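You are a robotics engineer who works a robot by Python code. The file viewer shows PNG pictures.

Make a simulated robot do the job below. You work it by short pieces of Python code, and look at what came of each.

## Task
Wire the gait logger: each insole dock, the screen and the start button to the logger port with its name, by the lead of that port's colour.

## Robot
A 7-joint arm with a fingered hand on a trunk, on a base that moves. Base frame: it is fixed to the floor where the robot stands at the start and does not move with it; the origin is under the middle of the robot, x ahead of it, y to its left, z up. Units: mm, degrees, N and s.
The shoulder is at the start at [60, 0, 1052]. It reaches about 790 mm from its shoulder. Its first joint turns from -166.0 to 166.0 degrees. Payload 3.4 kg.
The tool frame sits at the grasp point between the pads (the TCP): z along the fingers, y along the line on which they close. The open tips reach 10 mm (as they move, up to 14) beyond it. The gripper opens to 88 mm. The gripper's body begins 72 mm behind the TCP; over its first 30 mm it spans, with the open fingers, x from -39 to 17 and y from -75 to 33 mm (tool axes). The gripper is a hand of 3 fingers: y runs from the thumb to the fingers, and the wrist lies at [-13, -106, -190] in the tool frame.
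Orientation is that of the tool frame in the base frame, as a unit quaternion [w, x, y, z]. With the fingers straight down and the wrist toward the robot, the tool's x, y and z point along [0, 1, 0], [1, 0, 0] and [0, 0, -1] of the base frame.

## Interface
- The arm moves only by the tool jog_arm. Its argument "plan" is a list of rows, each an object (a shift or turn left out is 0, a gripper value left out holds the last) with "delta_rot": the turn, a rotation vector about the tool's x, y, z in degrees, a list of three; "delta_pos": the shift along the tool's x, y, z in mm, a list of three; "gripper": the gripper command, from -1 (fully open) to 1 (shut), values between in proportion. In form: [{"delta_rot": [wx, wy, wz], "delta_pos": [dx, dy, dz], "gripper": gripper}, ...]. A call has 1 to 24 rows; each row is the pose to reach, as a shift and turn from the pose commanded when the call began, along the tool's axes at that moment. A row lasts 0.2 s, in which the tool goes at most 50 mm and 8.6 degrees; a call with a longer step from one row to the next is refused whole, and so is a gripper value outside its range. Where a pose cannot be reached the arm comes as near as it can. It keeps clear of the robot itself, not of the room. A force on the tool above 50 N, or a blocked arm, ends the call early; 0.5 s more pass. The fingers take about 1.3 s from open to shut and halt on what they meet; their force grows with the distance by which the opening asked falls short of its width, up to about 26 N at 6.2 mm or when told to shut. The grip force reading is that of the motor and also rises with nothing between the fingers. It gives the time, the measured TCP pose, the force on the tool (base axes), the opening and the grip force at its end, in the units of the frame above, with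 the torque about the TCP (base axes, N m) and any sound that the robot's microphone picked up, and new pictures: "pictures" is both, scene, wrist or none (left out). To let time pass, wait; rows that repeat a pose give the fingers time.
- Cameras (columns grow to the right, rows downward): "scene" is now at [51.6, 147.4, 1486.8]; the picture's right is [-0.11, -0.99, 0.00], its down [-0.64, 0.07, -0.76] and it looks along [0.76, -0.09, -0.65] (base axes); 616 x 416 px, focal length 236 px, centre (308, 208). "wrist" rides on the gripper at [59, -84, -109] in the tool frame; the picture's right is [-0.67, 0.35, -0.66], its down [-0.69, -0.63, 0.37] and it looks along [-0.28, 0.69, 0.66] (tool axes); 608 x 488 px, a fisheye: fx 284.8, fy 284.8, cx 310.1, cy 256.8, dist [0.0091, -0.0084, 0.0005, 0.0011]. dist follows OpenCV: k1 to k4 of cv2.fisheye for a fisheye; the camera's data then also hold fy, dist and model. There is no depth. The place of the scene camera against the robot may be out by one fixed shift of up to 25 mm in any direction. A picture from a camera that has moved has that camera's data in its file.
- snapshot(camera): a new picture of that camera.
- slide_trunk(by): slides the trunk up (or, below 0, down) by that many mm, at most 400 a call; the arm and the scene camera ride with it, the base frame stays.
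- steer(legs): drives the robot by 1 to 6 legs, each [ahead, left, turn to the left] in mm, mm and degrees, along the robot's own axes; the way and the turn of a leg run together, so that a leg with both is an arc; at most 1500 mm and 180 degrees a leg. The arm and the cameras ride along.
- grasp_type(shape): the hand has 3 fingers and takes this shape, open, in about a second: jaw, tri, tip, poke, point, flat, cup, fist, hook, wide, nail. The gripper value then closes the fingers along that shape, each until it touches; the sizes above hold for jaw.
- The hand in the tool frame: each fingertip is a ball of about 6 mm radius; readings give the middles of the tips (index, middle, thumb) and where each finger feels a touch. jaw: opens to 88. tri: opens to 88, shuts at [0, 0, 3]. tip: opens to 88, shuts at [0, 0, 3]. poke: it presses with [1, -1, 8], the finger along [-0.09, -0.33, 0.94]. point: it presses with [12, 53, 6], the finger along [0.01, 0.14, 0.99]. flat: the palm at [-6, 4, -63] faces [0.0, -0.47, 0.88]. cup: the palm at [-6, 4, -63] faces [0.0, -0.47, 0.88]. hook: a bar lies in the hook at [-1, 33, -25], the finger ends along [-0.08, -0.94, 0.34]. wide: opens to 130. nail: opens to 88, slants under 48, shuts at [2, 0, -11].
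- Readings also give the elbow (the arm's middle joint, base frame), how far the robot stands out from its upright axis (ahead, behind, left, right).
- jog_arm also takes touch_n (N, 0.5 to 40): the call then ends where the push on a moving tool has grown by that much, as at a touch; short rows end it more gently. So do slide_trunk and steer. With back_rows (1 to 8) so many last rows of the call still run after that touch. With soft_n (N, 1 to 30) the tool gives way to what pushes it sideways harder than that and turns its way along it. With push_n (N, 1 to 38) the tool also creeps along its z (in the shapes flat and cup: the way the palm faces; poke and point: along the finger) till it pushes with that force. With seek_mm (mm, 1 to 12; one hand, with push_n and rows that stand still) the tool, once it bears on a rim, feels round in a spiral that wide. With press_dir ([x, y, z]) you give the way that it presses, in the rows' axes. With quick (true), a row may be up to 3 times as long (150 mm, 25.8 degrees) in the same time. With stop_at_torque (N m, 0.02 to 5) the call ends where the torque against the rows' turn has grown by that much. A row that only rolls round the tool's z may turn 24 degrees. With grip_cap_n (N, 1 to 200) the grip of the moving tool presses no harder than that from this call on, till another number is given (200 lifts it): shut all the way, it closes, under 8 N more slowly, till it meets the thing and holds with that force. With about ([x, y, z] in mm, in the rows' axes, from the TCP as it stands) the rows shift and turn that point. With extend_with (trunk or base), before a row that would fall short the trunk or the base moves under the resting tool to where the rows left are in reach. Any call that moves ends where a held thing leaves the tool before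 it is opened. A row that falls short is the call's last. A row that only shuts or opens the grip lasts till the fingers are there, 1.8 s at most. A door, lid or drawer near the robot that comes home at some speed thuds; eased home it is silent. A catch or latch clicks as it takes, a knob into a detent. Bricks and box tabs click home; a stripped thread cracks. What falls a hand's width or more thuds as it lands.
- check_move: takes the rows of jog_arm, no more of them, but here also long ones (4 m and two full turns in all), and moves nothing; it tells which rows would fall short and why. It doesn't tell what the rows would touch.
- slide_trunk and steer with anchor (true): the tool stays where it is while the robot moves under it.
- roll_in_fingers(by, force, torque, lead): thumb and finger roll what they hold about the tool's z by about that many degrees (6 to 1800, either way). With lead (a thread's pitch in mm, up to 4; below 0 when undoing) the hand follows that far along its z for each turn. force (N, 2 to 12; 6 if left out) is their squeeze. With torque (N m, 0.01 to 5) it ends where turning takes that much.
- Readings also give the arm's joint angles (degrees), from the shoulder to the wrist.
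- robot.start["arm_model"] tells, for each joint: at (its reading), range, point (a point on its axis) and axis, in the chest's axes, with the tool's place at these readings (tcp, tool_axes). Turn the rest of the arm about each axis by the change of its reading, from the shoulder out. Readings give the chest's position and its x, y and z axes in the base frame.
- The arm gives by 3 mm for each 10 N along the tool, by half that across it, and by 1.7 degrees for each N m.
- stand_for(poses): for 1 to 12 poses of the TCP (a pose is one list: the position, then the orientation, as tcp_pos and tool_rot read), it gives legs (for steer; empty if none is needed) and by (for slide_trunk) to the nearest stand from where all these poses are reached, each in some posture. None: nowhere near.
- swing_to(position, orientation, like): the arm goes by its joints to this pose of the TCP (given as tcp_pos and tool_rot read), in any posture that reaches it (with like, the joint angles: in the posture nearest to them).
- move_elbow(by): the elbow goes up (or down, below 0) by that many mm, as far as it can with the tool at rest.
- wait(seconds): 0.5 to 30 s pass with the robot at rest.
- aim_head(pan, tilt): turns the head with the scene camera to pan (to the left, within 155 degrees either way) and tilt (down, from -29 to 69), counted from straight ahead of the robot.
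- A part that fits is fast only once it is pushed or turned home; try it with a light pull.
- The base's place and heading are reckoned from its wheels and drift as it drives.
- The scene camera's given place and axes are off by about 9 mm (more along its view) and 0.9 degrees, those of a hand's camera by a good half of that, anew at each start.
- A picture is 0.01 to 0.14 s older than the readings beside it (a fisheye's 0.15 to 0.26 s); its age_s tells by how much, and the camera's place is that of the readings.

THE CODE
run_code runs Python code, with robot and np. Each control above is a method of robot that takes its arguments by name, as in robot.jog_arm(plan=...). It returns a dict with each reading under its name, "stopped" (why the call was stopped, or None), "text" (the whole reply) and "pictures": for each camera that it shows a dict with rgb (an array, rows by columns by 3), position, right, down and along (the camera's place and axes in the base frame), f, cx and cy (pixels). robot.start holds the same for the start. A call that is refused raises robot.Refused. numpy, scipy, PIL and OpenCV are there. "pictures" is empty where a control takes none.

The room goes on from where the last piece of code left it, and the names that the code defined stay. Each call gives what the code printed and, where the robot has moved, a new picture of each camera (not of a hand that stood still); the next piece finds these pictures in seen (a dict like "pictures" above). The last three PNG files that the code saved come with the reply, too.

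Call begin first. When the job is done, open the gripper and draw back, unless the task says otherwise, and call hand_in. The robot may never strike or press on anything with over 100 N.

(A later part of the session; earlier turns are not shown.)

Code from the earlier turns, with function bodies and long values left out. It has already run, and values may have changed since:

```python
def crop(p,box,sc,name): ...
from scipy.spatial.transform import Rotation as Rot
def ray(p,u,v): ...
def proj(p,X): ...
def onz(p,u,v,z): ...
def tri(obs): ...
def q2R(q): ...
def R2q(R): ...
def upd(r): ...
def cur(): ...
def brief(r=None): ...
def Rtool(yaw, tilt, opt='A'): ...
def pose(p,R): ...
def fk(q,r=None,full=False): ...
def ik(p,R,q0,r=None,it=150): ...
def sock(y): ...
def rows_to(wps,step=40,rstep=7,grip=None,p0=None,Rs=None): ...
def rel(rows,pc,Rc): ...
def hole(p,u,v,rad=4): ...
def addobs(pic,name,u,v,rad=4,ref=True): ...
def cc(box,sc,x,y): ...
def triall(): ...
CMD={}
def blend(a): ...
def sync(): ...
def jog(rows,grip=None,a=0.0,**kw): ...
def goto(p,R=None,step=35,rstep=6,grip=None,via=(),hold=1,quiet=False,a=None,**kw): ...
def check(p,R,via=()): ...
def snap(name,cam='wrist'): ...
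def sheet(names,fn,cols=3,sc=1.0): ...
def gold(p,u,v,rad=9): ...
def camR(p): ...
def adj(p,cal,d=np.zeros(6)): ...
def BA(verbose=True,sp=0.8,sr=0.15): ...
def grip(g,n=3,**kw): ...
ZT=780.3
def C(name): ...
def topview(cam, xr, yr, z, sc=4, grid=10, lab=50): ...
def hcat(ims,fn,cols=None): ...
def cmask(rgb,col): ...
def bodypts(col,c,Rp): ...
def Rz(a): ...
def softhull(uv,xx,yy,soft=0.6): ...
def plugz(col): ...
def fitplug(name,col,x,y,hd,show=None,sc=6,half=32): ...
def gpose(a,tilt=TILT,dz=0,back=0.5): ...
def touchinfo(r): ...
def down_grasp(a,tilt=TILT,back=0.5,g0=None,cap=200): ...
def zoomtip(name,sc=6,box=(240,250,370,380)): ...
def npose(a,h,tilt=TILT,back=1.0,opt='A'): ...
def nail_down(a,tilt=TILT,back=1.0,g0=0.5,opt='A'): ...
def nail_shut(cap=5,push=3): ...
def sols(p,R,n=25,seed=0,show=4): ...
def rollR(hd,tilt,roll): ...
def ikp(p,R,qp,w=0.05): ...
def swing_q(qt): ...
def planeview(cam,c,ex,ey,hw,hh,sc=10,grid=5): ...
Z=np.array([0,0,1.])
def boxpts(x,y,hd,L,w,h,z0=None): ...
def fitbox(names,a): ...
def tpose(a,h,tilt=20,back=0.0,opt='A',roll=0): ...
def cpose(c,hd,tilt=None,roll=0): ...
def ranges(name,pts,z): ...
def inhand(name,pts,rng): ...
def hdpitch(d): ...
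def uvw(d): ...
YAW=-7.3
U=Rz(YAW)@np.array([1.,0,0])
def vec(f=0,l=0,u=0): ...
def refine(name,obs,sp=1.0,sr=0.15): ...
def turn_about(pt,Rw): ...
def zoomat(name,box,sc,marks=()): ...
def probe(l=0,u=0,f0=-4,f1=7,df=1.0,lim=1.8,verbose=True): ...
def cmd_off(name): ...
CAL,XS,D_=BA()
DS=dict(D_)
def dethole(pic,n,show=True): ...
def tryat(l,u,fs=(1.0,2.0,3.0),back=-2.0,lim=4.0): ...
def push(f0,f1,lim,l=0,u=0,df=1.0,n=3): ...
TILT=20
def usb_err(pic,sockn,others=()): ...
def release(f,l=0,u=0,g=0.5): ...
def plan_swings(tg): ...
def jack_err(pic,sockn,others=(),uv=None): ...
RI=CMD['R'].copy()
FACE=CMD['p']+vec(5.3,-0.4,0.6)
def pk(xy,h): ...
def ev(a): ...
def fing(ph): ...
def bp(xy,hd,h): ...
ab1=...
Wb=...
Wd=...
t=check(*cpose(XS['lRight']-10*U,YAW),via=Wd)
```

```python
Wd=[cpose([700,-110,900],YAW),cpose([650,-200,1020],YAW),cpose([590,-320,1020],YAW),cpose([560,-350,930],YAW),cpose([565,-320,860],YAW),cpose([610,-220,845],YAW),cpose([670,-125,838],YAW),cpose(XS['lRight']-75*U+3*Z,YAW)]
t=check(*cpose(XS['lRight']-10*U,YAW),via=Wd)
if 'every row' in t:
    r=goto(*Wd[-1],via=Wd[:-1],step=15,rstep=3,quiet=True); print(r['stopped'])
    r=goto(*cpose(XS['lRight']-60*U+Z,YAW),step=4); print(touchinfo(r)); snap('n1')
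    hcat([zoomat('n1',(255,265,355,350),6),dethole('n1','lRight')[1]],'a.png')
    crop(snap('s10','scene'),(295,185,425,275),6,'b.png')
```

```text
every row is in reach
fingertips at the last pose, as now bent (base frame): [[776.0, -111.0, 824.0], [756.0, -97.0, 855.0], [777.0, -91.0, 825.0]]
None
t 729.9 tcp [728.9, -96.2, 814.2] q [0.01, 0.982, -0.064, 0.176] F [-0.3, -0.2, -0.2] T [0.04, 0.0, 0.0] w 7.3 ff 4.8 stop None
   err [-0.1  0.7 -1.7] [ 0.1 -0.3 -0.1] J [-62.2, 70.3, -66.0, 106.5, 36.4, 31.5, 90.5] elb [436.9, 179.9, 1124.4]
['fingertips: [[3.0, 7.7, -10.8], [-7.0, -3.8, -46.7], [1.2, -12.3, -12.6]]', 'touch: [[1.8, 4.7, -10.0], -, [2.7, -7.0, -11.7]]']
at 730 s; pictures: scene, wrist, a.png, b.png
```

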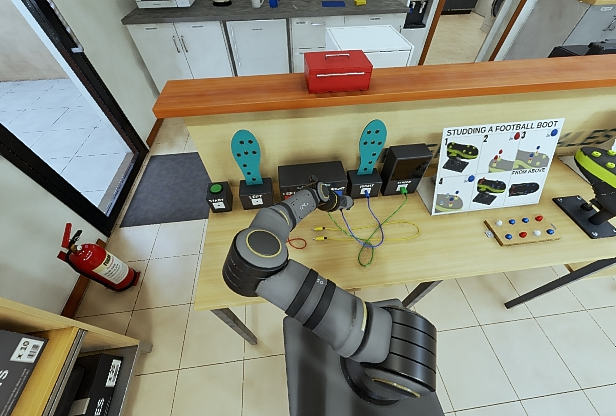

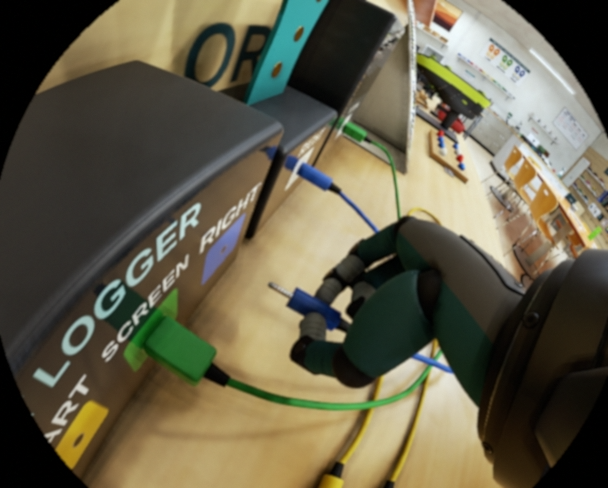

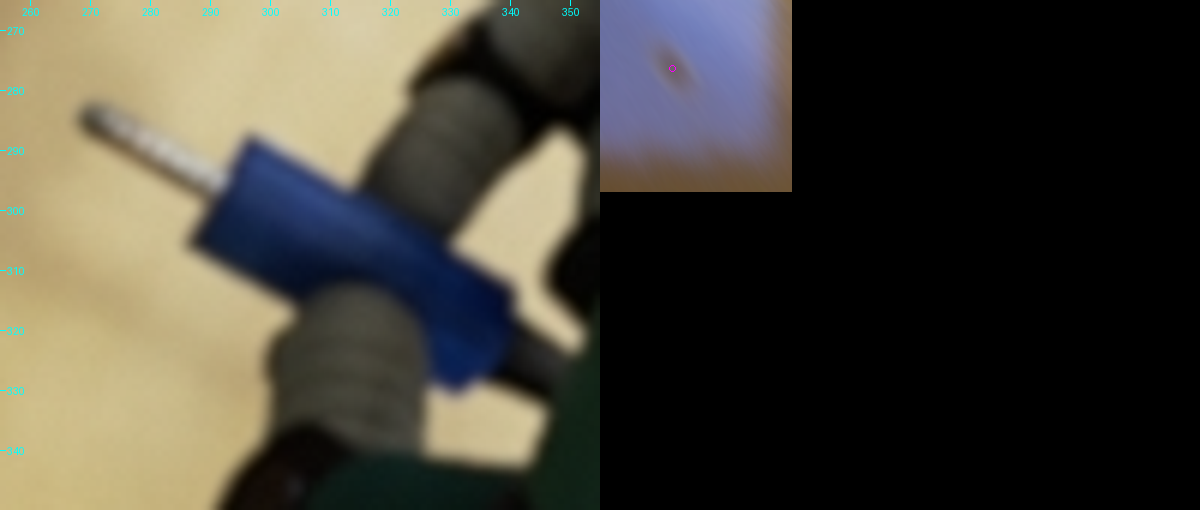

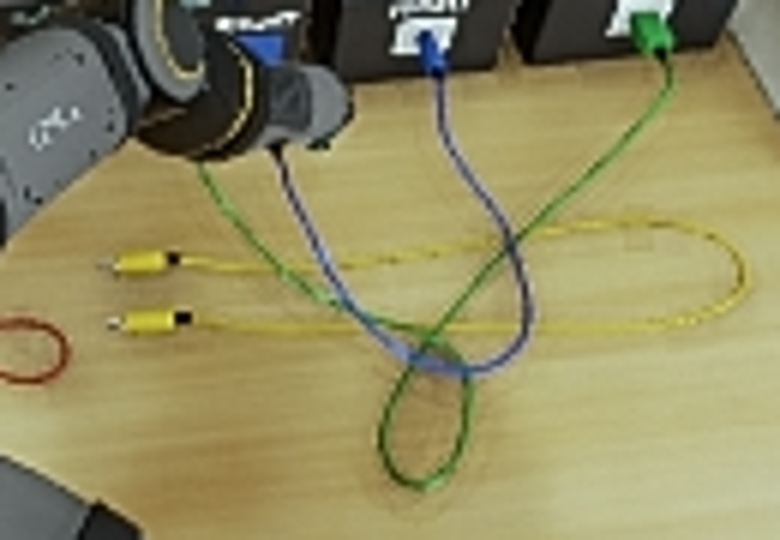

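```python
ptsA=[(268.8,283.8),(292.5,296.7),(338.5,322)]; ptsB=[(267.9,283.8),(291.6,296.5),(337.3,322)]
RG=ranges('b1shut',ptsA,ZT+5.5); print(RG)
def align(sockn,others,first,gaps=(24,17),hd_fix=True):
    global FACE,RI
    e,hp,P=jack_err(first,sockn,others)
    pp,RR=turn_about(P[0],Rz(YAW-hp[0])) if hd_fix else (CMD['p'],CMD['R'])
    ests=[pp+vec(*(-e))]; RI=RR
    for i,g in enumerate(gaps):
        FACE=np.mean(ests,0)
        if i==0: goto(FACE+vec(-g-9,0,0),RI,step=4,rstep=2,quiet=True)
        goto(FACE+vec(-g,0,0),RI,step=3,quiet=True); snap('al')
        e,hp,P=jack_err('al',sockn,others); ests.append(CMD['p']+vec(*(-e)))
    w=np.array([0.6]+[1]*len(gaps)); FACE=(np.array(ests)*w[:,None]).sum(0)/w.sum()
    print('spread',[uvw(x-FACE).round(1) for x in ests])
align('lRight',('lStart',),'n1',gaps=(26,20))
zoomat('al',(210,210,350,340),6,[dethole('al','lRight')[0]]+ptsB).save('a.png')
log=probe(f0=-4,f1=8,lim=3.5); snap('n2'); zoomat('n2',(240,240,360,340),6,ptsB).save('b.png')
P=inhand('n2',ptsB,RG); print(uvw(P[0]-XS['lRight']))
```

```text
[149.70758514572142, 150.42759252113623, 155.4565423577983]
refine [ 1.05 -7.85 -9.1  -0.32  0.08 -0.27] [-1.1  2.2  1.9 -3.1]
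err [-26.81  -5.59 -10.34] hd,pitch [-4.8  0.5]
refine [-0.31 -0.17  0.61 -0.04  0.02 -0.05] [ 0.3 -0.1 -0.2  0.1]
err [-27.67   8.78   9.32] hd,pitch [-6.9  0.7]
refine [-0.41 -0.53 -0.01 -0.03  0.03 -0.09] [ 0.3  0.2 -0.1 -0.2]
err [-20.62   3.75   4.14] hd,pitch [-6.9  0.5]
spread [array([-1.2,  6.5,  7. ]), array([ 0.5, -2.3, -2.4]), array([ 0.3, -1.6, -1.8])]
-3.0 [ 0.2  0.  -0.3] [-2.2 -0.6 -2.9] [3.0, 7.7, -10.8] [1.2, -12.3, -12.6]
-2.0 [-0.1  0.4 -0.2] [-2.4 -1.4 -0.6] [3.0, 7.7, -10.8] [1.2, -12.3, -12.6]
-1.0 [-0.1 -0.1 -0.1] [-2.4 -0.1 -1.9] [3.0, 7.7, -10.8] [1.2, -12.3, -12.6]
0.0 [0.1 0.  0. ] [-0.1 -0.6 -1. ] [3.0, 7.7, -10.8] [1.2, -12.3, -12.6]
1.0 [-0.1  0.1 -0.4] [-1.2 -0.2 -1.5] [3.0, 7.7, -10.8] [1.2, -12.3, -12.6]
2.0 [ 0.1  0.1 -0.2] [-0.  -0.5 -2.9] [3.0, 7.7, -10.8] [1.2, -12.3, -12.6]
3.0 [-2.1 -0.2  0.1] [2.4 0.4 0.1] [3.0, 7.7, -10.8] [2.8, -11.0, -12.4]
4.0 [-4.1 -0.6 -0.2] [2.9 0.6 0.1] [3.4, 7.6, -10.3] [2.8, -11.0, -12.4]
[2.2  2.12 3.12]
at 744 s; pictures: scene, wrist, a.png, b.png
```

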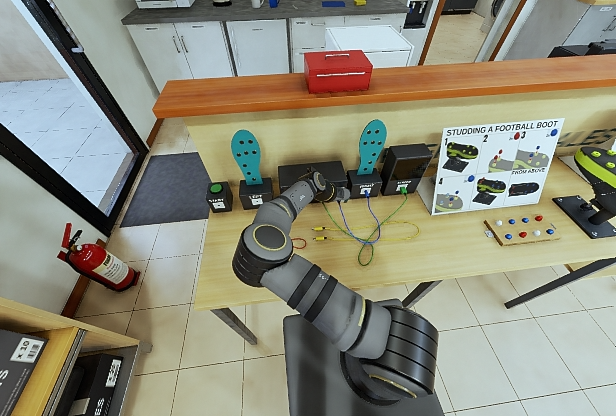

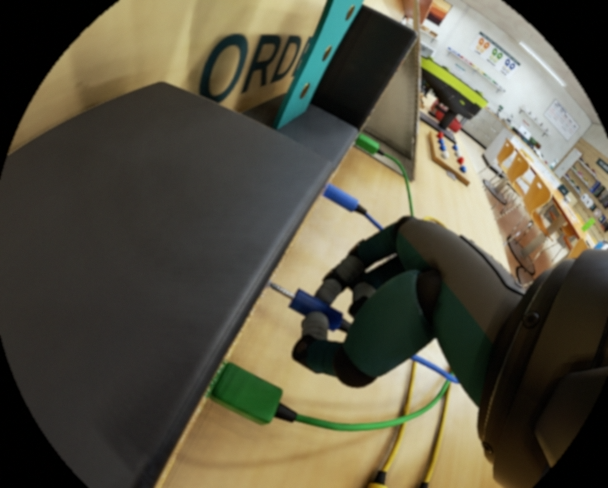

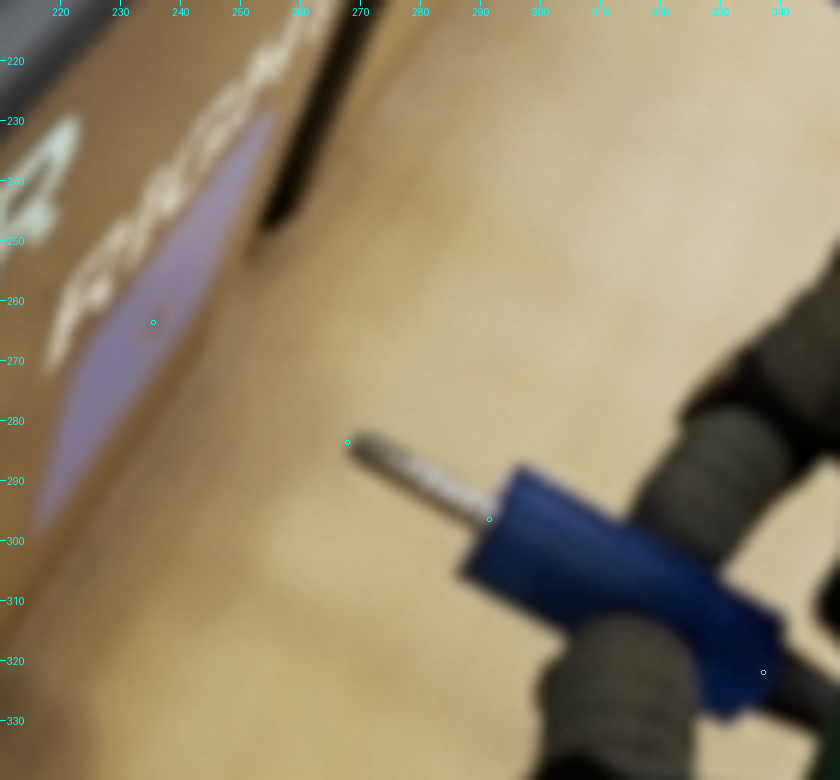

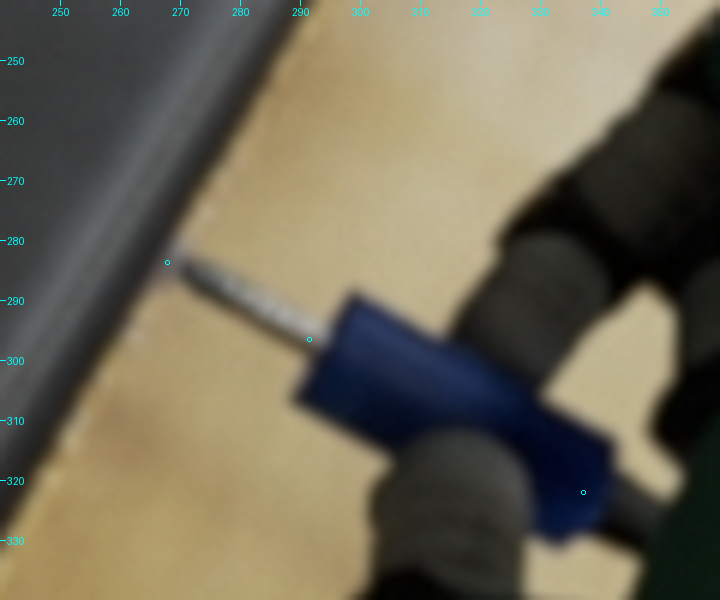

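```python
_refine=refine
def refine(name,obs,sp=1.0,sr=0.15):
    _refine(name,obs,sp,sr)
    if np.abs(DS[name][:3]).max()>3 and len(obs)>1:
        k=list(obs)[0]; print('  outlier, main hole only'); _refine(name,{k:obs[k]},sp,sr)
r=goto(FACE+vec(-6,0,0),RI,step=3,quiet=True)
FACE=FACE+vec(0.4,-2.0,-2.1)
r=goto(FACE+vec(-26,0,0),RI,step=4,quiet=True)
r=goto(FACE+vec(-18,0,0),RI,step=3,quiet=True); snap('al')
ptsB=[(268.6,283.9),(292.3,296.6),(338,322)]
e,hp,P=jack_err('al','lRight',('lStart',))
zoomat('al',(210,210,350,340),6,[dethole('al','lRight')[0]]+ptsB).save('a.png')
FACE=FACE+0.5*(CMD['p']+vec(*(-e))-FACE)
log=probe(f0=-4,f1=8,lim=3.5); snap('n2'); zoomat('n2',(240,240,360,340),6,ptsB).save('b.png')
P=inhand('n2',ptsB,RG); print(uvw(P[0]-XS['lRight']))
```

```text
refine [-0.16  1.43  0.26  0.13  0.01 -0.07] [ 0.3  0.2 -0.4  0.2]
err [-19.91   0.     0.05] hd,pitch [-6.9  0.3]
-3.0 [ 0.2 -0.1 -0. ] [-5.6  0.1 -1. ] [3.4, 7.6, -10.3] [2.1, -10.6, -10.7]
-2.0 [ 0.1 -0.3 -0.2] [-3.6 -0.1 -0.7] [3.4, 7.6, -10.3] [2.1, -10.6, -10.7]
-1.0 [ 0.4 -0.  -0.6] [-2.6  0.4 -1. ] [3.4, 7.6, -10.3] [2.1, -10.6, -10.7]
0.0 [-0.1  0.3  0.1] [-2.3 -0.1 -0.5] [3.4, 7.6, -10.3] [2.1, -10.6, -10.7]
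1.0 [ 0.3  0.1 -0.1] [ 0.2 -0.2 -0.1] [3.4, 7.6, -10.3] [2.1, -10.6, -10.7]
2.0 [ 0.4  0.3 -0.4] [ 1.7 -0.6 -0.6] [3.4, 7.6, -10.3] [2.1, -10.6, -10.7]
3.0 [-0.4  0.2 -0.1] [ 0.9  0.8 -1.5] [3.4, 7.6, -10.3] [2.1, -10.6, -10.7]
4.0 [-1.   0.5 -0.3] [4.4 0.2 0.5] [3.4, 7.6, -10.3] [2.1, -10.6, -10.7]
5.0 [-1.4 -0.1  0.3] [ 4.7 -0.2 -0. ] [3.4, 7.6, -10.3] [2.1, -10.6, -10.7]
6.0 [-2.7  0.2  0.2] [ 5.1 -0.7  0.1] [3.4, 7.6, -10.3] [1.8, -11.5, -12.2]
7.0 [-3.   0.4 -0.1] [ 4.8 -1.  -0. ] [3.9, 7.9, -10.2] [1.8, -11.5, -12.2]
8.0 [-5.2  0.9 -0.6] [ 5.1 -2.3 -1. ] [3.9, 7.9, -10.2] [1.8, -11.5, -12.2]
[ 5.44 -1.84  0.44]
at 759 s; pictures: scene, wrist, a.png, b.png
```

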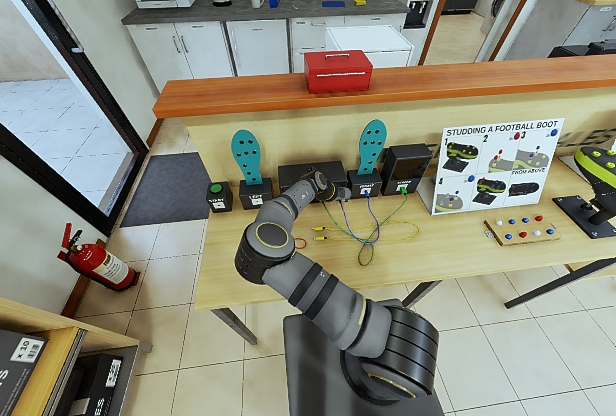

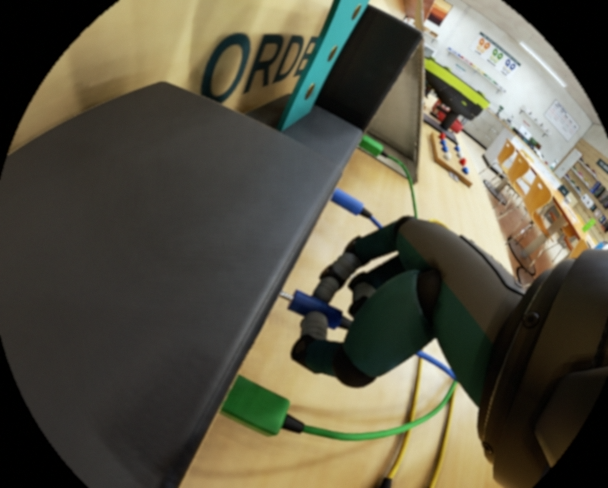

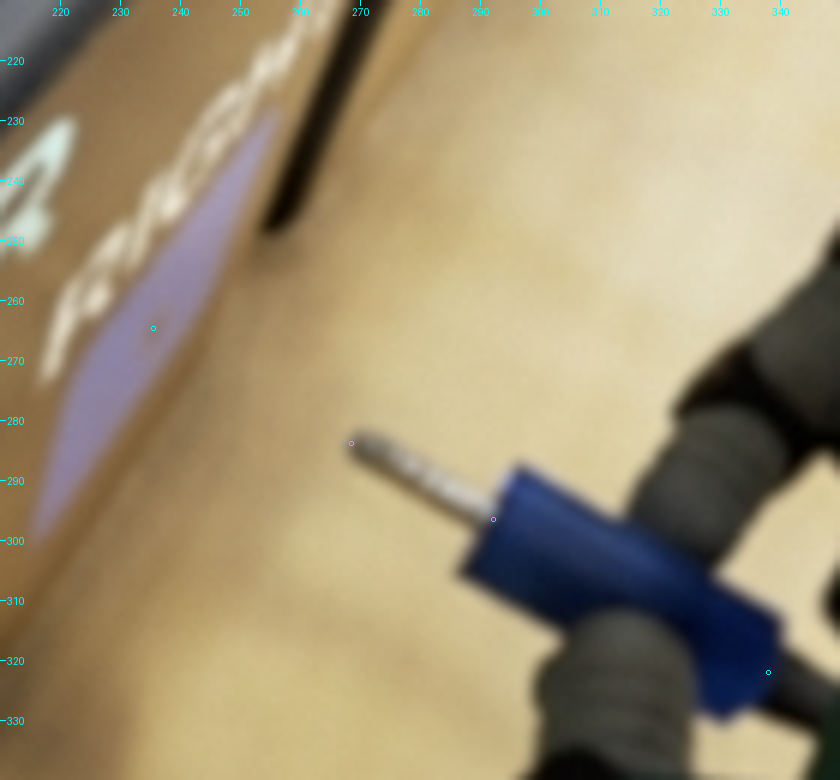

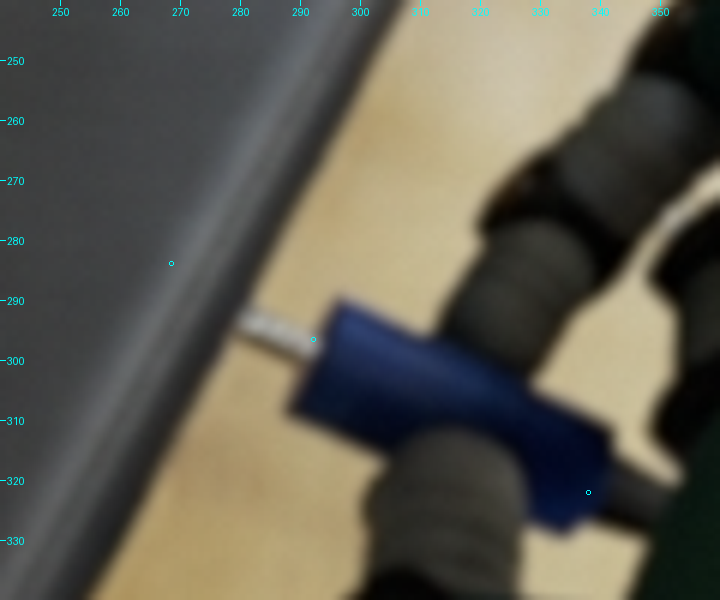

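```python
f,sn=push(8,13,9,l=1.5); snap('n3')
if not sn:
    r=grip(1.0,2,grip_cap_n=13)
    f,sn=push(f+1,20,12,l=1.5)
snap('n4'); hcat([zoomat(n,(260,250,370,350),6,ptsB) for n in('n3','n4')],'a.png')
```

```text
8.0 [-3.1 -0.2 -0.2] [ 6.6  0.9 -1.2] [3.9, 7.9, -10.2] [3.3, -10.9, -11.8] 9.9 [] 
9.0 [-2.7 -0.2 -0.7] [ 5.7  0.3 -0.8] [3.9, 7.9, -10.2] [3.3, -10.9, -11.8] 9.6 [] 
10.0 [-3.4  0.  -0.3] [ 6.2  0.4 -0.9] [3.9, 7.9, -10.2] [3.3, -10.9, -11.8] 10.5 [] 
11.0 [-4.4 -0.1  0.2] [ 7.3  1.5 -1.1] [3.9, 7.9, -10.2] [3.3, -10.9, -11.8] 10.2 [] 
12.0 [-5.   0.2  0.1] [ 7.4  1.6 -1.1] [3.9, 7.9, -10.2] [3.3, -10.9, -11.8] 10.0 [] 
13.0 [-6.2 -0.4 -0.2] [ 7.9  0.8 -2.2] [3.9, 7.9, -10.2] [3.3, -10.9, -11.8] 10.1 [] 
14.0 [-3.7  2.1  0.2] [ 9.9  0.3 -0.8] [2.8, 6.8, -11.6] [3.3, -10.9, -11.8] 13.2 [] 
15.0 [-6.5  2.1 -0. ] [10.4  0.6 -1.1] [2.8, 6.8, -11.6] [3.3, -10.9, -11.8] 13.0 [] 
16.0 [-7.1  1.9  0.1] [10.7  0.4 -1. ] [2.8, 6.8, -11.6] [3.3, -10.9, -11.8] 12.9 [] 
17.0 [-7.3  2.   0.3] [10.7  0.4 -1. ] [2.8, 6.8, -11.6] [3.3, -10.9, -11.8] 12.6 [] 
18.0 [-8.8  2.1 -0.1] [11.   0.  -0.8] [2.8, 6.8, -11.6] [3.3, -10.9, -11.8] 12.4 [] 
19.0 [-10.6   1.2  -0.5] [13.4 -0.7 -1.5] [2.9, 8.3, -11.3] [3.3, -10.9, -11.8] 12.3 [] 
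20.0 [-10.5   1.9  -0.6] [13.2 -1.4  0.1] [2.9, 8.3, -11.3] [3.7, -11.2, -11.0] 13.2 []
at 770 s; pictures: scene, wrist, a.png
```

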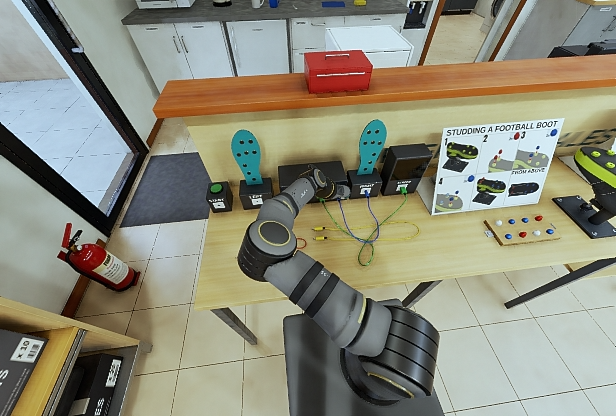

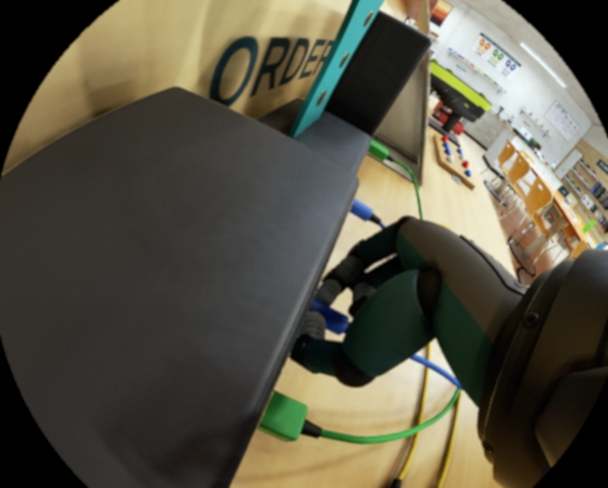

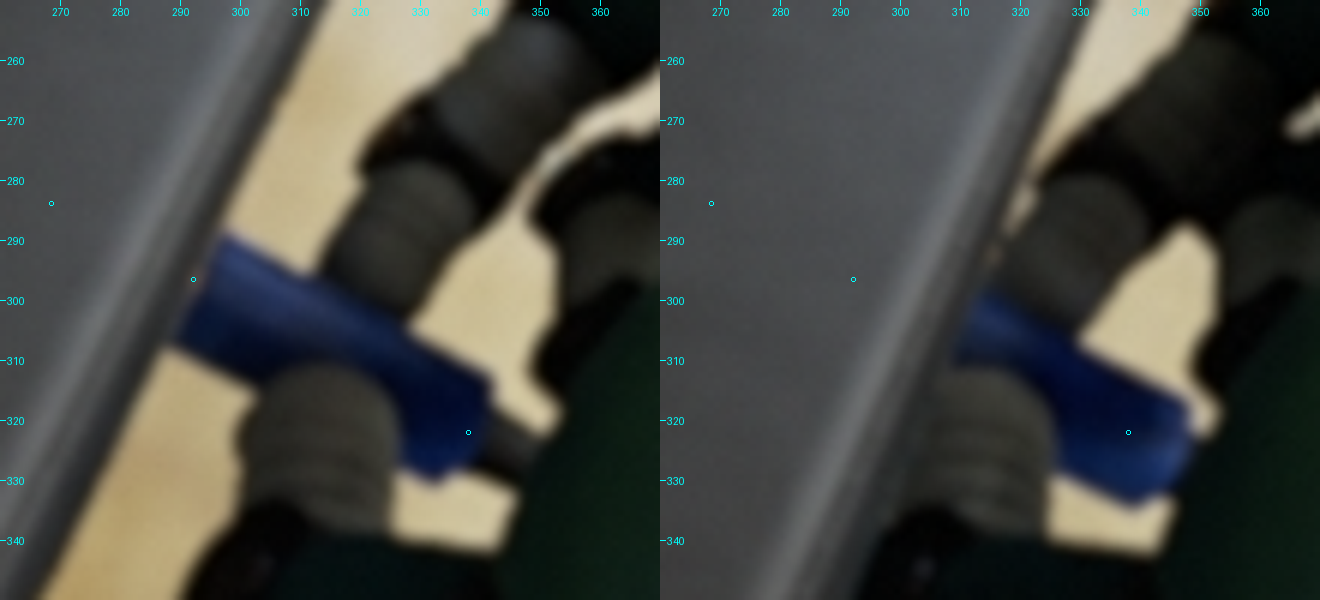

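```python
def boot_push(f,l,u,back,g=0.6,lim=17,cap=9):
    for k in range(2,12):
        r=jog([(FACE+vec(f-k,l,u),RI)]*3); F=uvw(np.array(r['mean force']))
        if -F[0]<2.5: break
    f0=f-k; print(f0,F)
    r=grip(g,3); print(touchinfo(r),uvw(np.array(r['ft_force'])))
    r=goto(FACE+vec(f0-back-2,l,u+0.3),RI,step=4,quiet=True,touch_n=3); print(r['stopped'],touchinfo(r))
    if r['stopped']: return None,False
    fb=f0-back
    r=goto(FACE+vec(fb,l,u),RI,step=2,quiet=True); snap('bp0')
    r=grip(1.0,5,grip_cap_n=cap); brief(); print(touchinfo(r)); snap('bp1')
    f,sn=push(fb+1,fb+16,lim,l=l,u=u); snap('bp2')
    hcat([zoomat(n,(240,245,350,345),5) for n in('bp0','bp1','bp2')],'a.png')
    return f,sn
f,sn=boot_push(20,1.5,0,23.5)
```

```text
15 [-0.62  0.29  0.54]
['fingertips: [[2.0, 15.0, -10.0], [-6.9, -2.2, -39.6], [1.5, -16.0, -11.1]]'] [-0.56  0.43  0.3 ]
None ['fingertips: [[2.0, 15.0, -10.0], [-6.9, -2.2, -39.6], [1.5, -16.0, -11.1]]']
t 779.6 tcp [746.7, -99.8, 816.7] q [0.015, 0.981, -0.084, 0.175] F [-0.1, 0.1, -0.2] T [-0.03, 0.0, 0.01] w 0.7 ff 8.6 stop None
['fingertips: [[3.6, 3.3, -10.1], [-7.1, -2.5, -45.5], [2.3, -10.6, -11.7]]', 'touch: [[3.9, 1.1, -7.9], -, [3.4, -6.2, -9.0]]']
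-7.5 [-1.6  0.5  0.1] [-11.5   0.6  -0.4] [3.6, 3.3, -10.1] [2.3, -10.6, -11.7] 9.3 [] 
-6.5 [-3.7  0.5 -0. ] [-11.   -1.2  -0.9] [3.6, 3.3, -10.1] [2.3, -10.6, -11.7] 9.1 [] 
-5.5 [-6.7 -0.3  0.3] [-10.5  -1.   -0.9] [3.6, 3.3, -10.1] [1.1, -10.1, -12.3] 9.5 [] 
-4.5 [-9.  -0.2 -0.4] [-9.6 -0.9 -0.6] [3.6, 3.3, -10.1] [0.3, -8.5, -11.9] 9.2 [] 
-3.5 [-8.9 -0.3  0.4] [-9.  -0.3 -1.3] [3.6, 3.3, -10.1] [0.3, -8.5, -11.9] 8.6 [] 
-2.5 [-9.7 -0.3  0.1] [-8.7 -0.4 -1.4] [3.6, 3.3, -10.1] [-0.3, -10.1, -12.2] 8.8 [] 
-1.5 [-10.7  -0.6   0.4] [-6.9 -1.2 -0.7] [3.6, 3.3, -10.1] [-0.3, -10.1, -12.2] 8.6 [] 
-0.5 [-11.7  -0.4  -0.2] [-6.6 -0.9 -0.8] [3.6, 3.3, -10.1] [-0.3, -10.1, -12.2] 8.8 [] 
0.5 [-9.4 -1.4 -0.5] [-5.3  0.4  0.6] [3.6, 3.3, -10.1] [-0.3, -10.1, -12.2] 9.1 ['heard: snap']
at 787 s; pictures: scene, wrist, a.png
```

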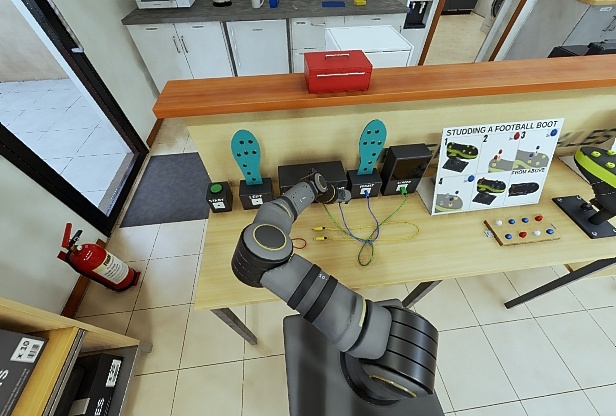

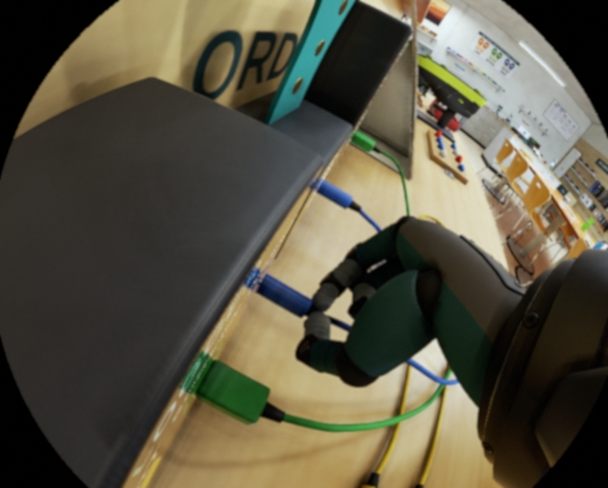

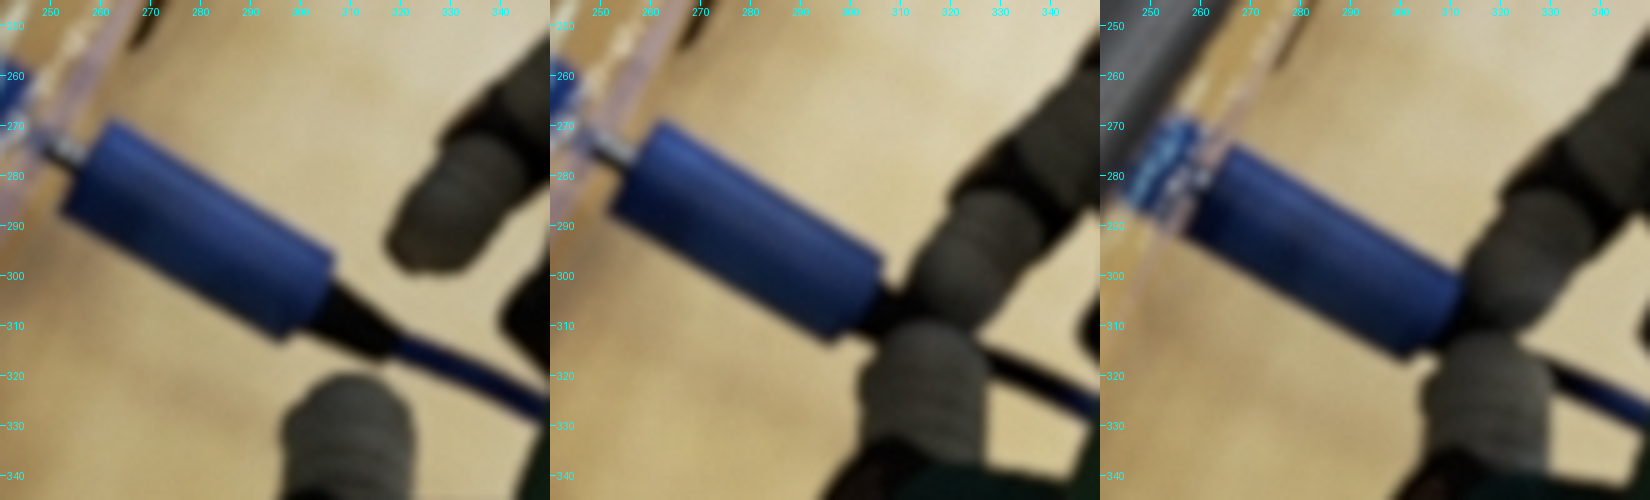

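```python
r=release(0.5,l=1.5,g=0.58)
ar1=np.array([640,263,88.])
v=[([660,60,900],Rtool(30,20)),([640,200,880],Rtool(75,20))]
t=check(*npose(ar1,48,20,back=30),via=v)
if 'every row' in t:
    r=goto(*npose(ar1,48,20,back=30),via=v,grip=0.5); snap('hr'); DS['hr']=0.6*cmd_off('hr')
    ar1,im=fitplug('hr','r',*ar1); print(ar1); im.save('a.png')
    ROLL=18
    Wr=[cpose([645,260,825],85),cpose([690,230,835],45,roll=8),cpose(XS['dLeft']-75*U,YAW,roll=ROLL)]
    t=check(*cpose(XS['dLeft']-6*U,YAW,roll=ROLL),via=[npose(ar1,6,20)]+Wr)
```

```text
extra 1.5 [-9.2 -0.9 -0.2]
extra 2.5 [-9.6 -1.3 -0.1]
extra 3.5 [-12.5  -0.2   0.2]
relaxed at -7.5 [-6.8 -2.6 -1.5]
[ 0.2 -0.4  0.7] ['fingertips: [[2.0, 15.5, -10.8], [-7.0, -3.0, -40.0], [2.2, -16.5, -11.0]]']
None ['fingertips: [[2.0, 15.5, -10.8], [-7.0, -3.0, -40.0], [2.2, -16.5, -11.0]]']
every row is in reach
fingertips at the last pose, as now bent (base frame): [[660.0, 231.0, 829.0], [641.0, 214.0, 853.0], [628.0, 232.0, 829.0]]
t 805.7 tcp [643.6, 233.3, 817.7] q [-0.12, 0.708, 0.684, 0.123] F [-0.1, 0.2, 0.4] T [0.02, -0.02, 0.0] w 21.9 ff 0.1 stop None
   err [ 4.6 -1.6  0.4] [-0.2  0.1  0. ] J [-62.6, 31.2, -25.1, 127.2, -5.6, -15.9, 54.1] elb [371.1, 118.2, 1257.6]
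[636.61 257.81  87.22]
every row is in reach
fingertips at the last pose, as now bent (base frame): [[820.0, 170.0, 820.0], [804.0, 184.0, 849.0], [823.0, 203.0, 831.0]]
at 806 s; pictures: scene, wrist, a.png
```

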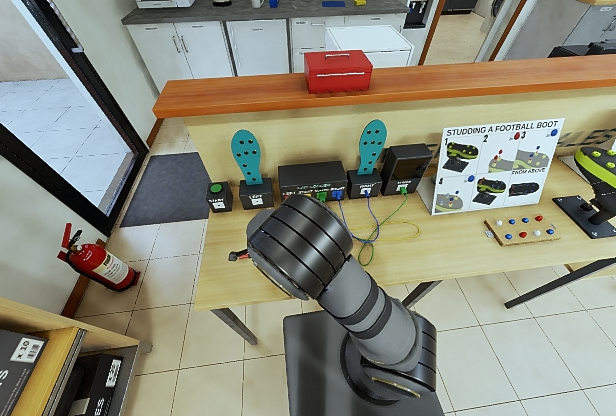

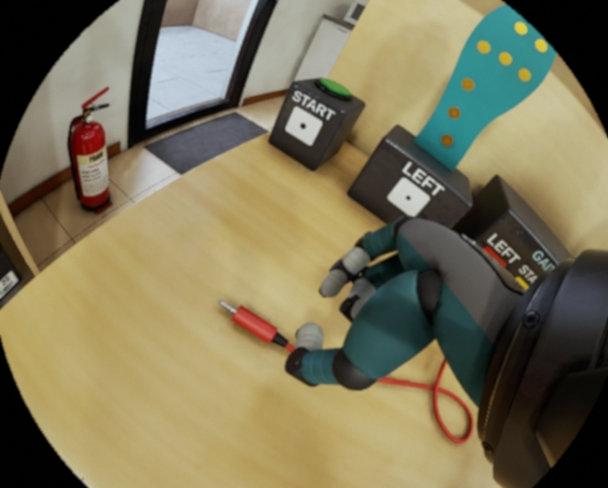

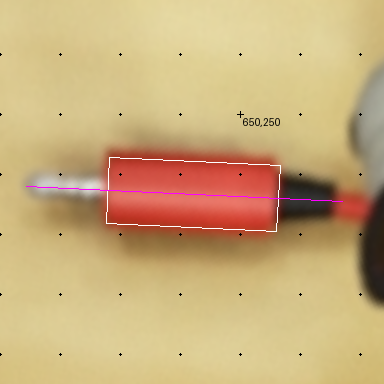

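```python
r=nail_down(ar1,TILT,3.0); snap('pre')
if not r['stopped']:
    r=nail_shut(); snap('r1shut')
    r=goto(CMD['p']+[0,0,20],None,step=5,quiet=True); print(touchinfo(r))
    if not r['stopped']:
        r=grip(1.0,4,grip_cap_n=10); brief(); print(touchinfo(r))
        r=goto(*Wr[-1],via=Wr[:-1],step=12,rstep=3,quiet=True); print(r['stopped'])
        r=goto(*cpose(XS['dLeft']-62*U+Z,YAW,roll=ROLL),step=4); print(touchinfo(r)); snap('p1')
        hcat([zoomat('r1shut',(255,265,355,350),6),zoomat('p1',(255,265,355,350),6),dethole('p1','dLeft')[1]],'a.png')
```

```text
down to h 5.5 F [0.01, -0.18, 2.07] ['fingertips: [[1.8, 17.0, -10.9], [-7.0, -3.0, -40.0], [2.1, -17.4, -12.4]]', 'touch: [[-1.1, 13.3, -4.9], -, [-2.1, -16.6, -5.2]]'] [639.6, 256.7, 776.2] 22.2
t 816.0 tcp [639.5, 256.5, 775.8] q [-0.121, 0.713, 0.679, 0.126] F [-1.1, 0.8, 4.9] T [-0.03, -0.01, -0.02] w 7.8 ff 3.5 stop None
['fingertips: [[3.7, 8.0, -10.7], [-7.1, -3.1, -44.5], [1.7, -12.9, -11.8]]', 'touch: [[2.0, 6.4, -8.7], -, [1.0, -7.7, -9.2]]']
['fingertips: [[2.9, 7.5, -9.9], [-7.2, -3.0, -45.1], [1.5, -13.5, -11.5]]', 'touch: [[2.4, 3.7, -9.3], -, [1.7, -8.7, -11.0]]']
t 818.7 tcp [639.6, 255.4, 795.1] q [-0.121, 0.713, 0.679, 0.126] F [-0.6, -0.1, 0.2] T [-0.06, -0.01, 0.01] w 6.8 ff 4.7 stop None
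['fingertips: [[2.9, 7.5, -9.9], [-6.5, -1.7, -47.0], [0.9, -12.2, -12.2]]', 'touch: [[2.6, 3.6, -9.1], -, [3.4, -8.4, -11.2]]']
None
t 827.9 tcp [765.4, 195.7, 814.6] q [-0.142, 0.969, -0.089, 0.182] F [0.0, 0.7, 0.3] T [0.02, 0.02, 0.01] w 6.8 ff 3.9 stop None
   err [ 0.4 -1.2 -1. ] [-0.1 -0.1 -0. ] J [-72.8, 73.2, -61.8, 74.3, 38.1, 58.3, 120.3] elb [398.4, 215.6, 1110.3]
['fingertips: [[2.9, 7.5, -9.9], [-7.7, -2.4, -47.2], [0.9, -12.2, -12.2]]', 'touch: [[2.9, 3.3, -9.6], -, [2.4, -6.9, -10.8]]']
at 828 s; pictures: scene, wrist, a.png
```

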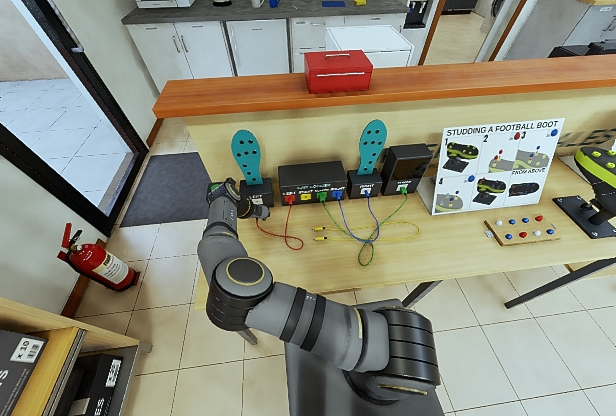

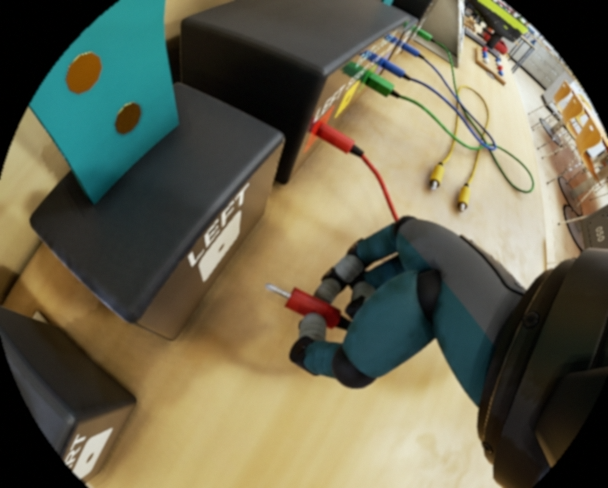

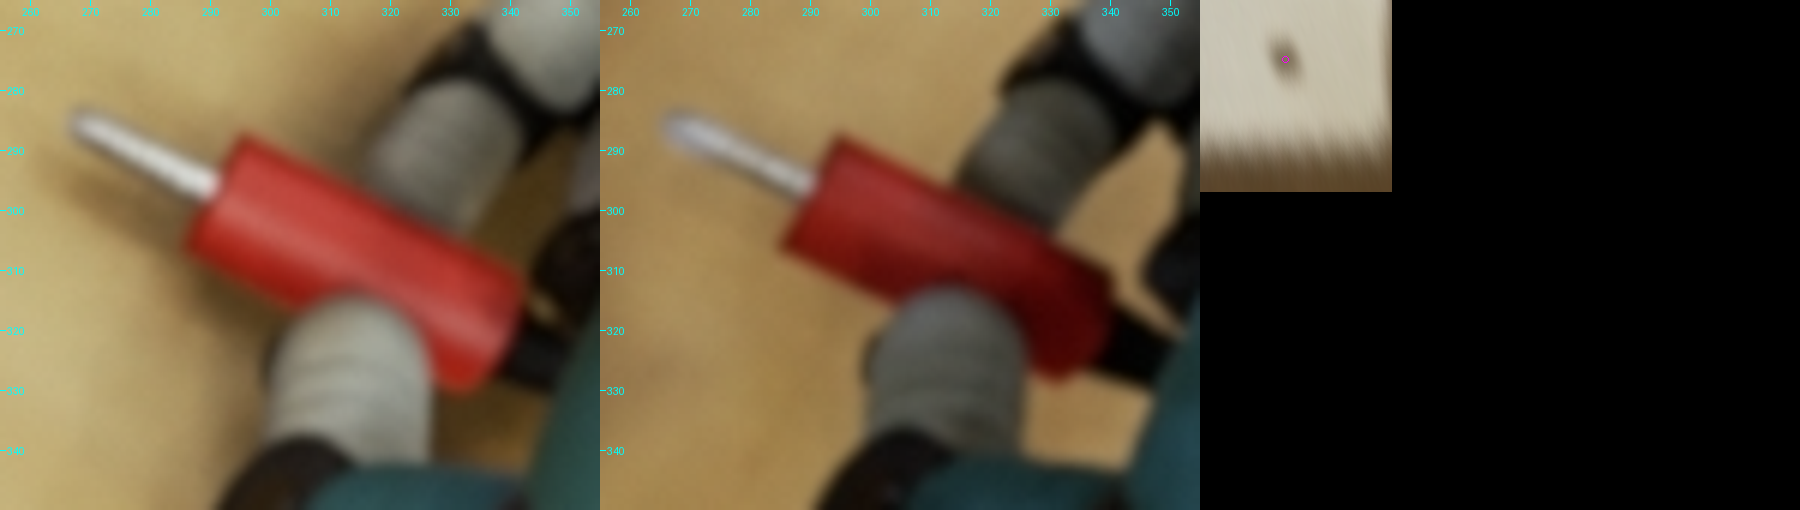

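```python
ptsA=[(266.7,285),(290.8,296.7),(338,321)]; ptsB=[(265.8,285.3),(290,296.5),(336.5,319.7)]
RG=ranges('r1shut',ptsA,ZT+5.5); print(RG)
def align(sockn,others,first,gaps=(26,19)):
    global FACE,RI
    e,hp,P=jack_err(first,sockn,others)
    d=P[0]-P[2]; d/=np.linalg.norm(d); ax=np.cross(d,U)
    pp,RR=turn_about(P[0],Rot.from_rotvec(ax/np.linalg.norm(ax)*np.arcsin(np.linalg.norm(ax))).as_matrix())
    ests=[pp+vec(*(-e))]; RI=RR
    for i,g in enumerate(gaps):
        FACE=ests[-1] if i==0 else np.mean(ests[-2:],0)
        if i==0: goto(FACE+vec(-g-9,0,0),RI,step=4,rstep=2,quiet=True)
        goto(FACE+vec(-g,0,0),RI,step=3,quiet=True); snap('al')
        e,hp,P=jack_err('al',sockn,others); ests.append(CMD['p']+vec(*(-e)))
    E_=np.array(ests); m=E_[1:].mean(0)
    w=np.array([0.5 if np.linalg.norm(E_[0]-m)<3.5 else 0]+[1]*len(gaps)); FACE=(E_*w[:,None]).sum(0)/w.sum()
    print('spread',[uvw(x-FACE).round(1) for x in ests])
align('dLeft',('dStart',),'p1')
zoomat('al',(210,210,350,340),6,[dethole('al','dLeft')[0]]+ptsB).save('a.png')
log=probe(f0=-4,f1=8,lim=3.5); snap('p2'); zoomat('p2',(240,240,360,340),6,ptsB).save('b.png')
P=inhand('p2',ptsB,RG); print(uvw(P[0]-XS['dLeft']))
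```

```text
[148.3397770069805, 149.36920521589678, 154.71789595097735]
refine [-0.58 -0.16 -1.23 -0.    0.08 -0.16] [ 0.4  0.7 -0.1 -0.6]
err [-30.28   4.05  -0.4 ] hd,pitch [-1.5  1.6]
refine [-0.11  0.71  0.7   0.11 -0.01 -0.1 ] [ 0.4  0.1 -0.5  0.2]
err [-26.25   1.02   0.67] hd,pitch [-7.3 -0.2]
refine [-0.25  2.41  2.53  0.3  -0.02  0.25] [-0.4 -0.7  0.1  1.5]
err [-19.86   1.71   1.51] hd,pitch [-6.9 -0.3]
spread [array([-0.5,  1.3,  1. ]), array([-0.2,  0.3,  0.3]), array([ 0.5, -0.9, -0.8])]
-3.0 [ 0.2  0.  -0.4] [-2.8  1.1 -0.4] [2.9, 7.5, -9.9] [0.9, -12.2, -12.2]
-2.0 [ 0.1  0.4 -0.5] [-0.9 -0.7 -0.2] [2.9, 7.5, -9.9] [0.9, -12.2, -12.2]
-1.0 [-0.4  0.3 -0.4] [ 0.1 -0.5 -0.7] [2.9, 7.5, -9.9] [0.9, -12.2, -12.2]
0.0 [-0.   0.3 -0.6] [ 1.1 -1.4 -0.4] [2.9, 7.5, -9.9] [0.9, -12.2, -12.2]
1.0 [-0.1  0.3 -0.2] [ 0.3 -0.2 -0.8] [2.9, 7.5, -9.9] [0.9, -12.2, -12.2]
2.0 [-0.2 -0.2 -0.1] [ 1.4 -0.6 -1.8] [2.9, 7.5, -9.9] [0.9, -12.2, -12.2]
3.0 [-1.  -0.1  0. ] [ 3.8  0.4 -1.7] [2.9, 7.5, -9.9] [0.9, -12.2, -12.2]
4.0 [-2.   0.2  0.2] [ 4.  -1.1 -1.9] [2.9, 7.5, -9.9] [0.9, -12.2, -12.2]
5.0 [-1.9  0.4  0.1] [ 4.  -1.1 -1.8] [2.5, 6.2, -10.5] [0.9, -12.2, -12.2]
6.0 [-3.5 -0.1  0.4] [ 5.5  1.  -2.2] [2.5, 6.2, -10.5] [0.9, -12.2, -12.2]
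[ 4.81 -2.02 -0.99]
at 843 s; pictures: scene, wrist, a.png, b.png
```

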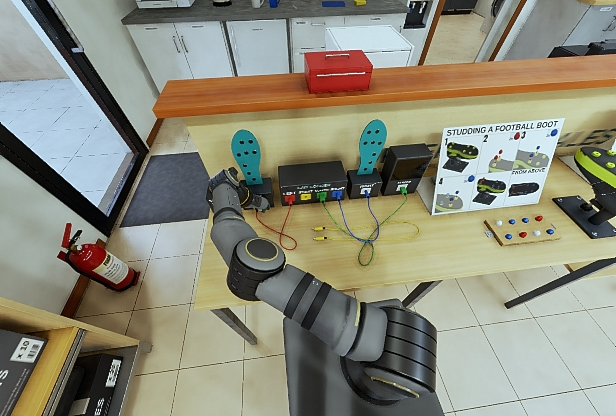

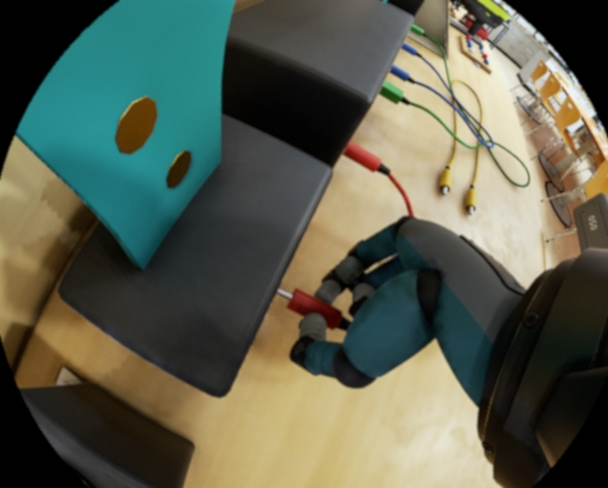

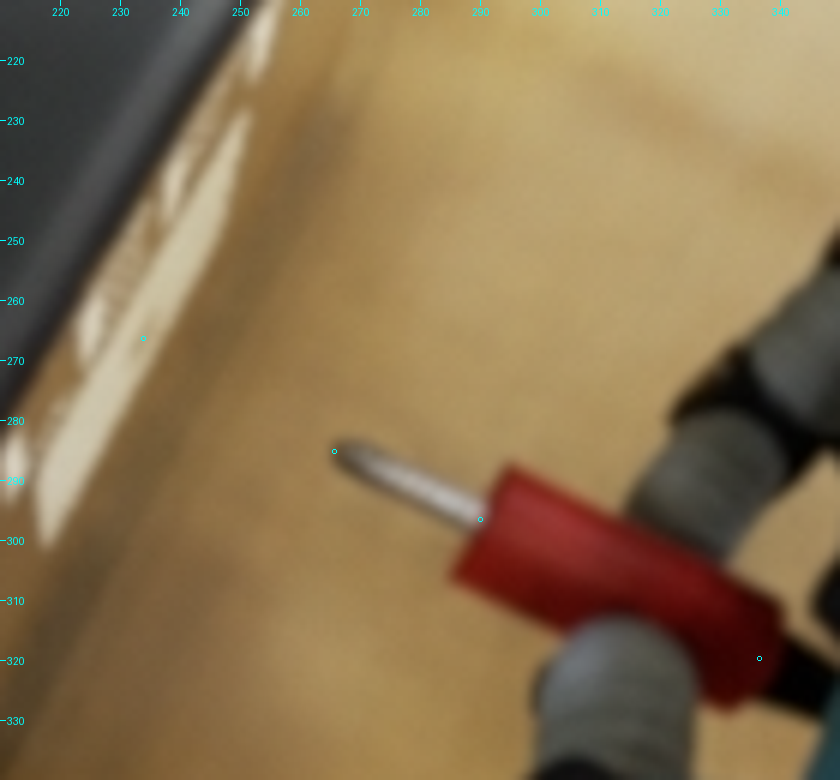

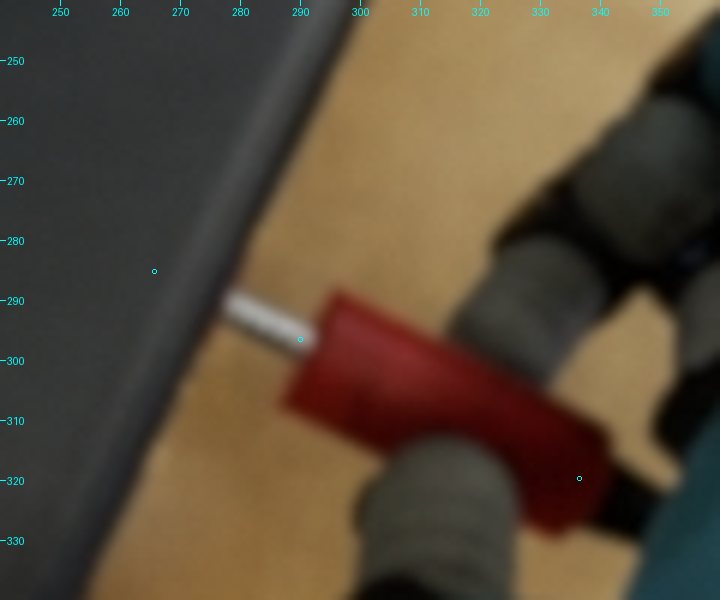

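```python
import inspect
r=grip(1.0,2,grip_cap_n=12)
f,sn=push(7,18,11); snap('p1')
hcat([zoomat('p1',(220,225,370,365),5)],'a.png')
```

```text
7.0 [-3.4 -0.   0.1] [ 6.7  1.2 -3. ] [5.4, 7.3, -11.1] [3.6, -11.6, -12.0] 12.1 [] 
8.0 [-4.1  0.5  0.1] [ 6.8 -0.8 -3.2] [5.4, 7.3, -11.1] [3.6, -11.6, -12.0] 11.9 [] 
9.0 [-5.3 -0.7  0.1] [ 8.3 -0.3 -2.7] [5.4, 7.3, -11.1] [3.6, -11.6, -12.0] 12.3 [] 
10.0 [-7.1 -0.3 -0.6] [ 9.1  0.6 -2. ] [4.0, 7.4, -10.7] [3.6, -11.6, -12.0] 11.9 [] 
11.0 [-8.4 -0.5 -1.4] [ 9.8  0.5 -0.3] [4.0, 7.4, -10.7] [3.4, -11.1, -12.4] 11.9 [] 
12.0 [-7.9  0.6 -1.3] [10.3  0.4 -0.3] [2.9, 7.1, -10.0] [3.3, -12.4, -11.7] 12.4 [] 
13.0 [-9.6  0.6 -1.3] [10.4  0.  -0.8] [5.7, 7.8, -9.8] [3.3, -12.4, -11.7] 12.0 [] 
14.0 [-11.9   0.4  -1.4] [11.   0.4 -0.7] [5.7, 7.8, -9.8] [3.3, -12.4, -11.7] 12.6 []
at 850 s; pictures: scene, wrist, a.png
```

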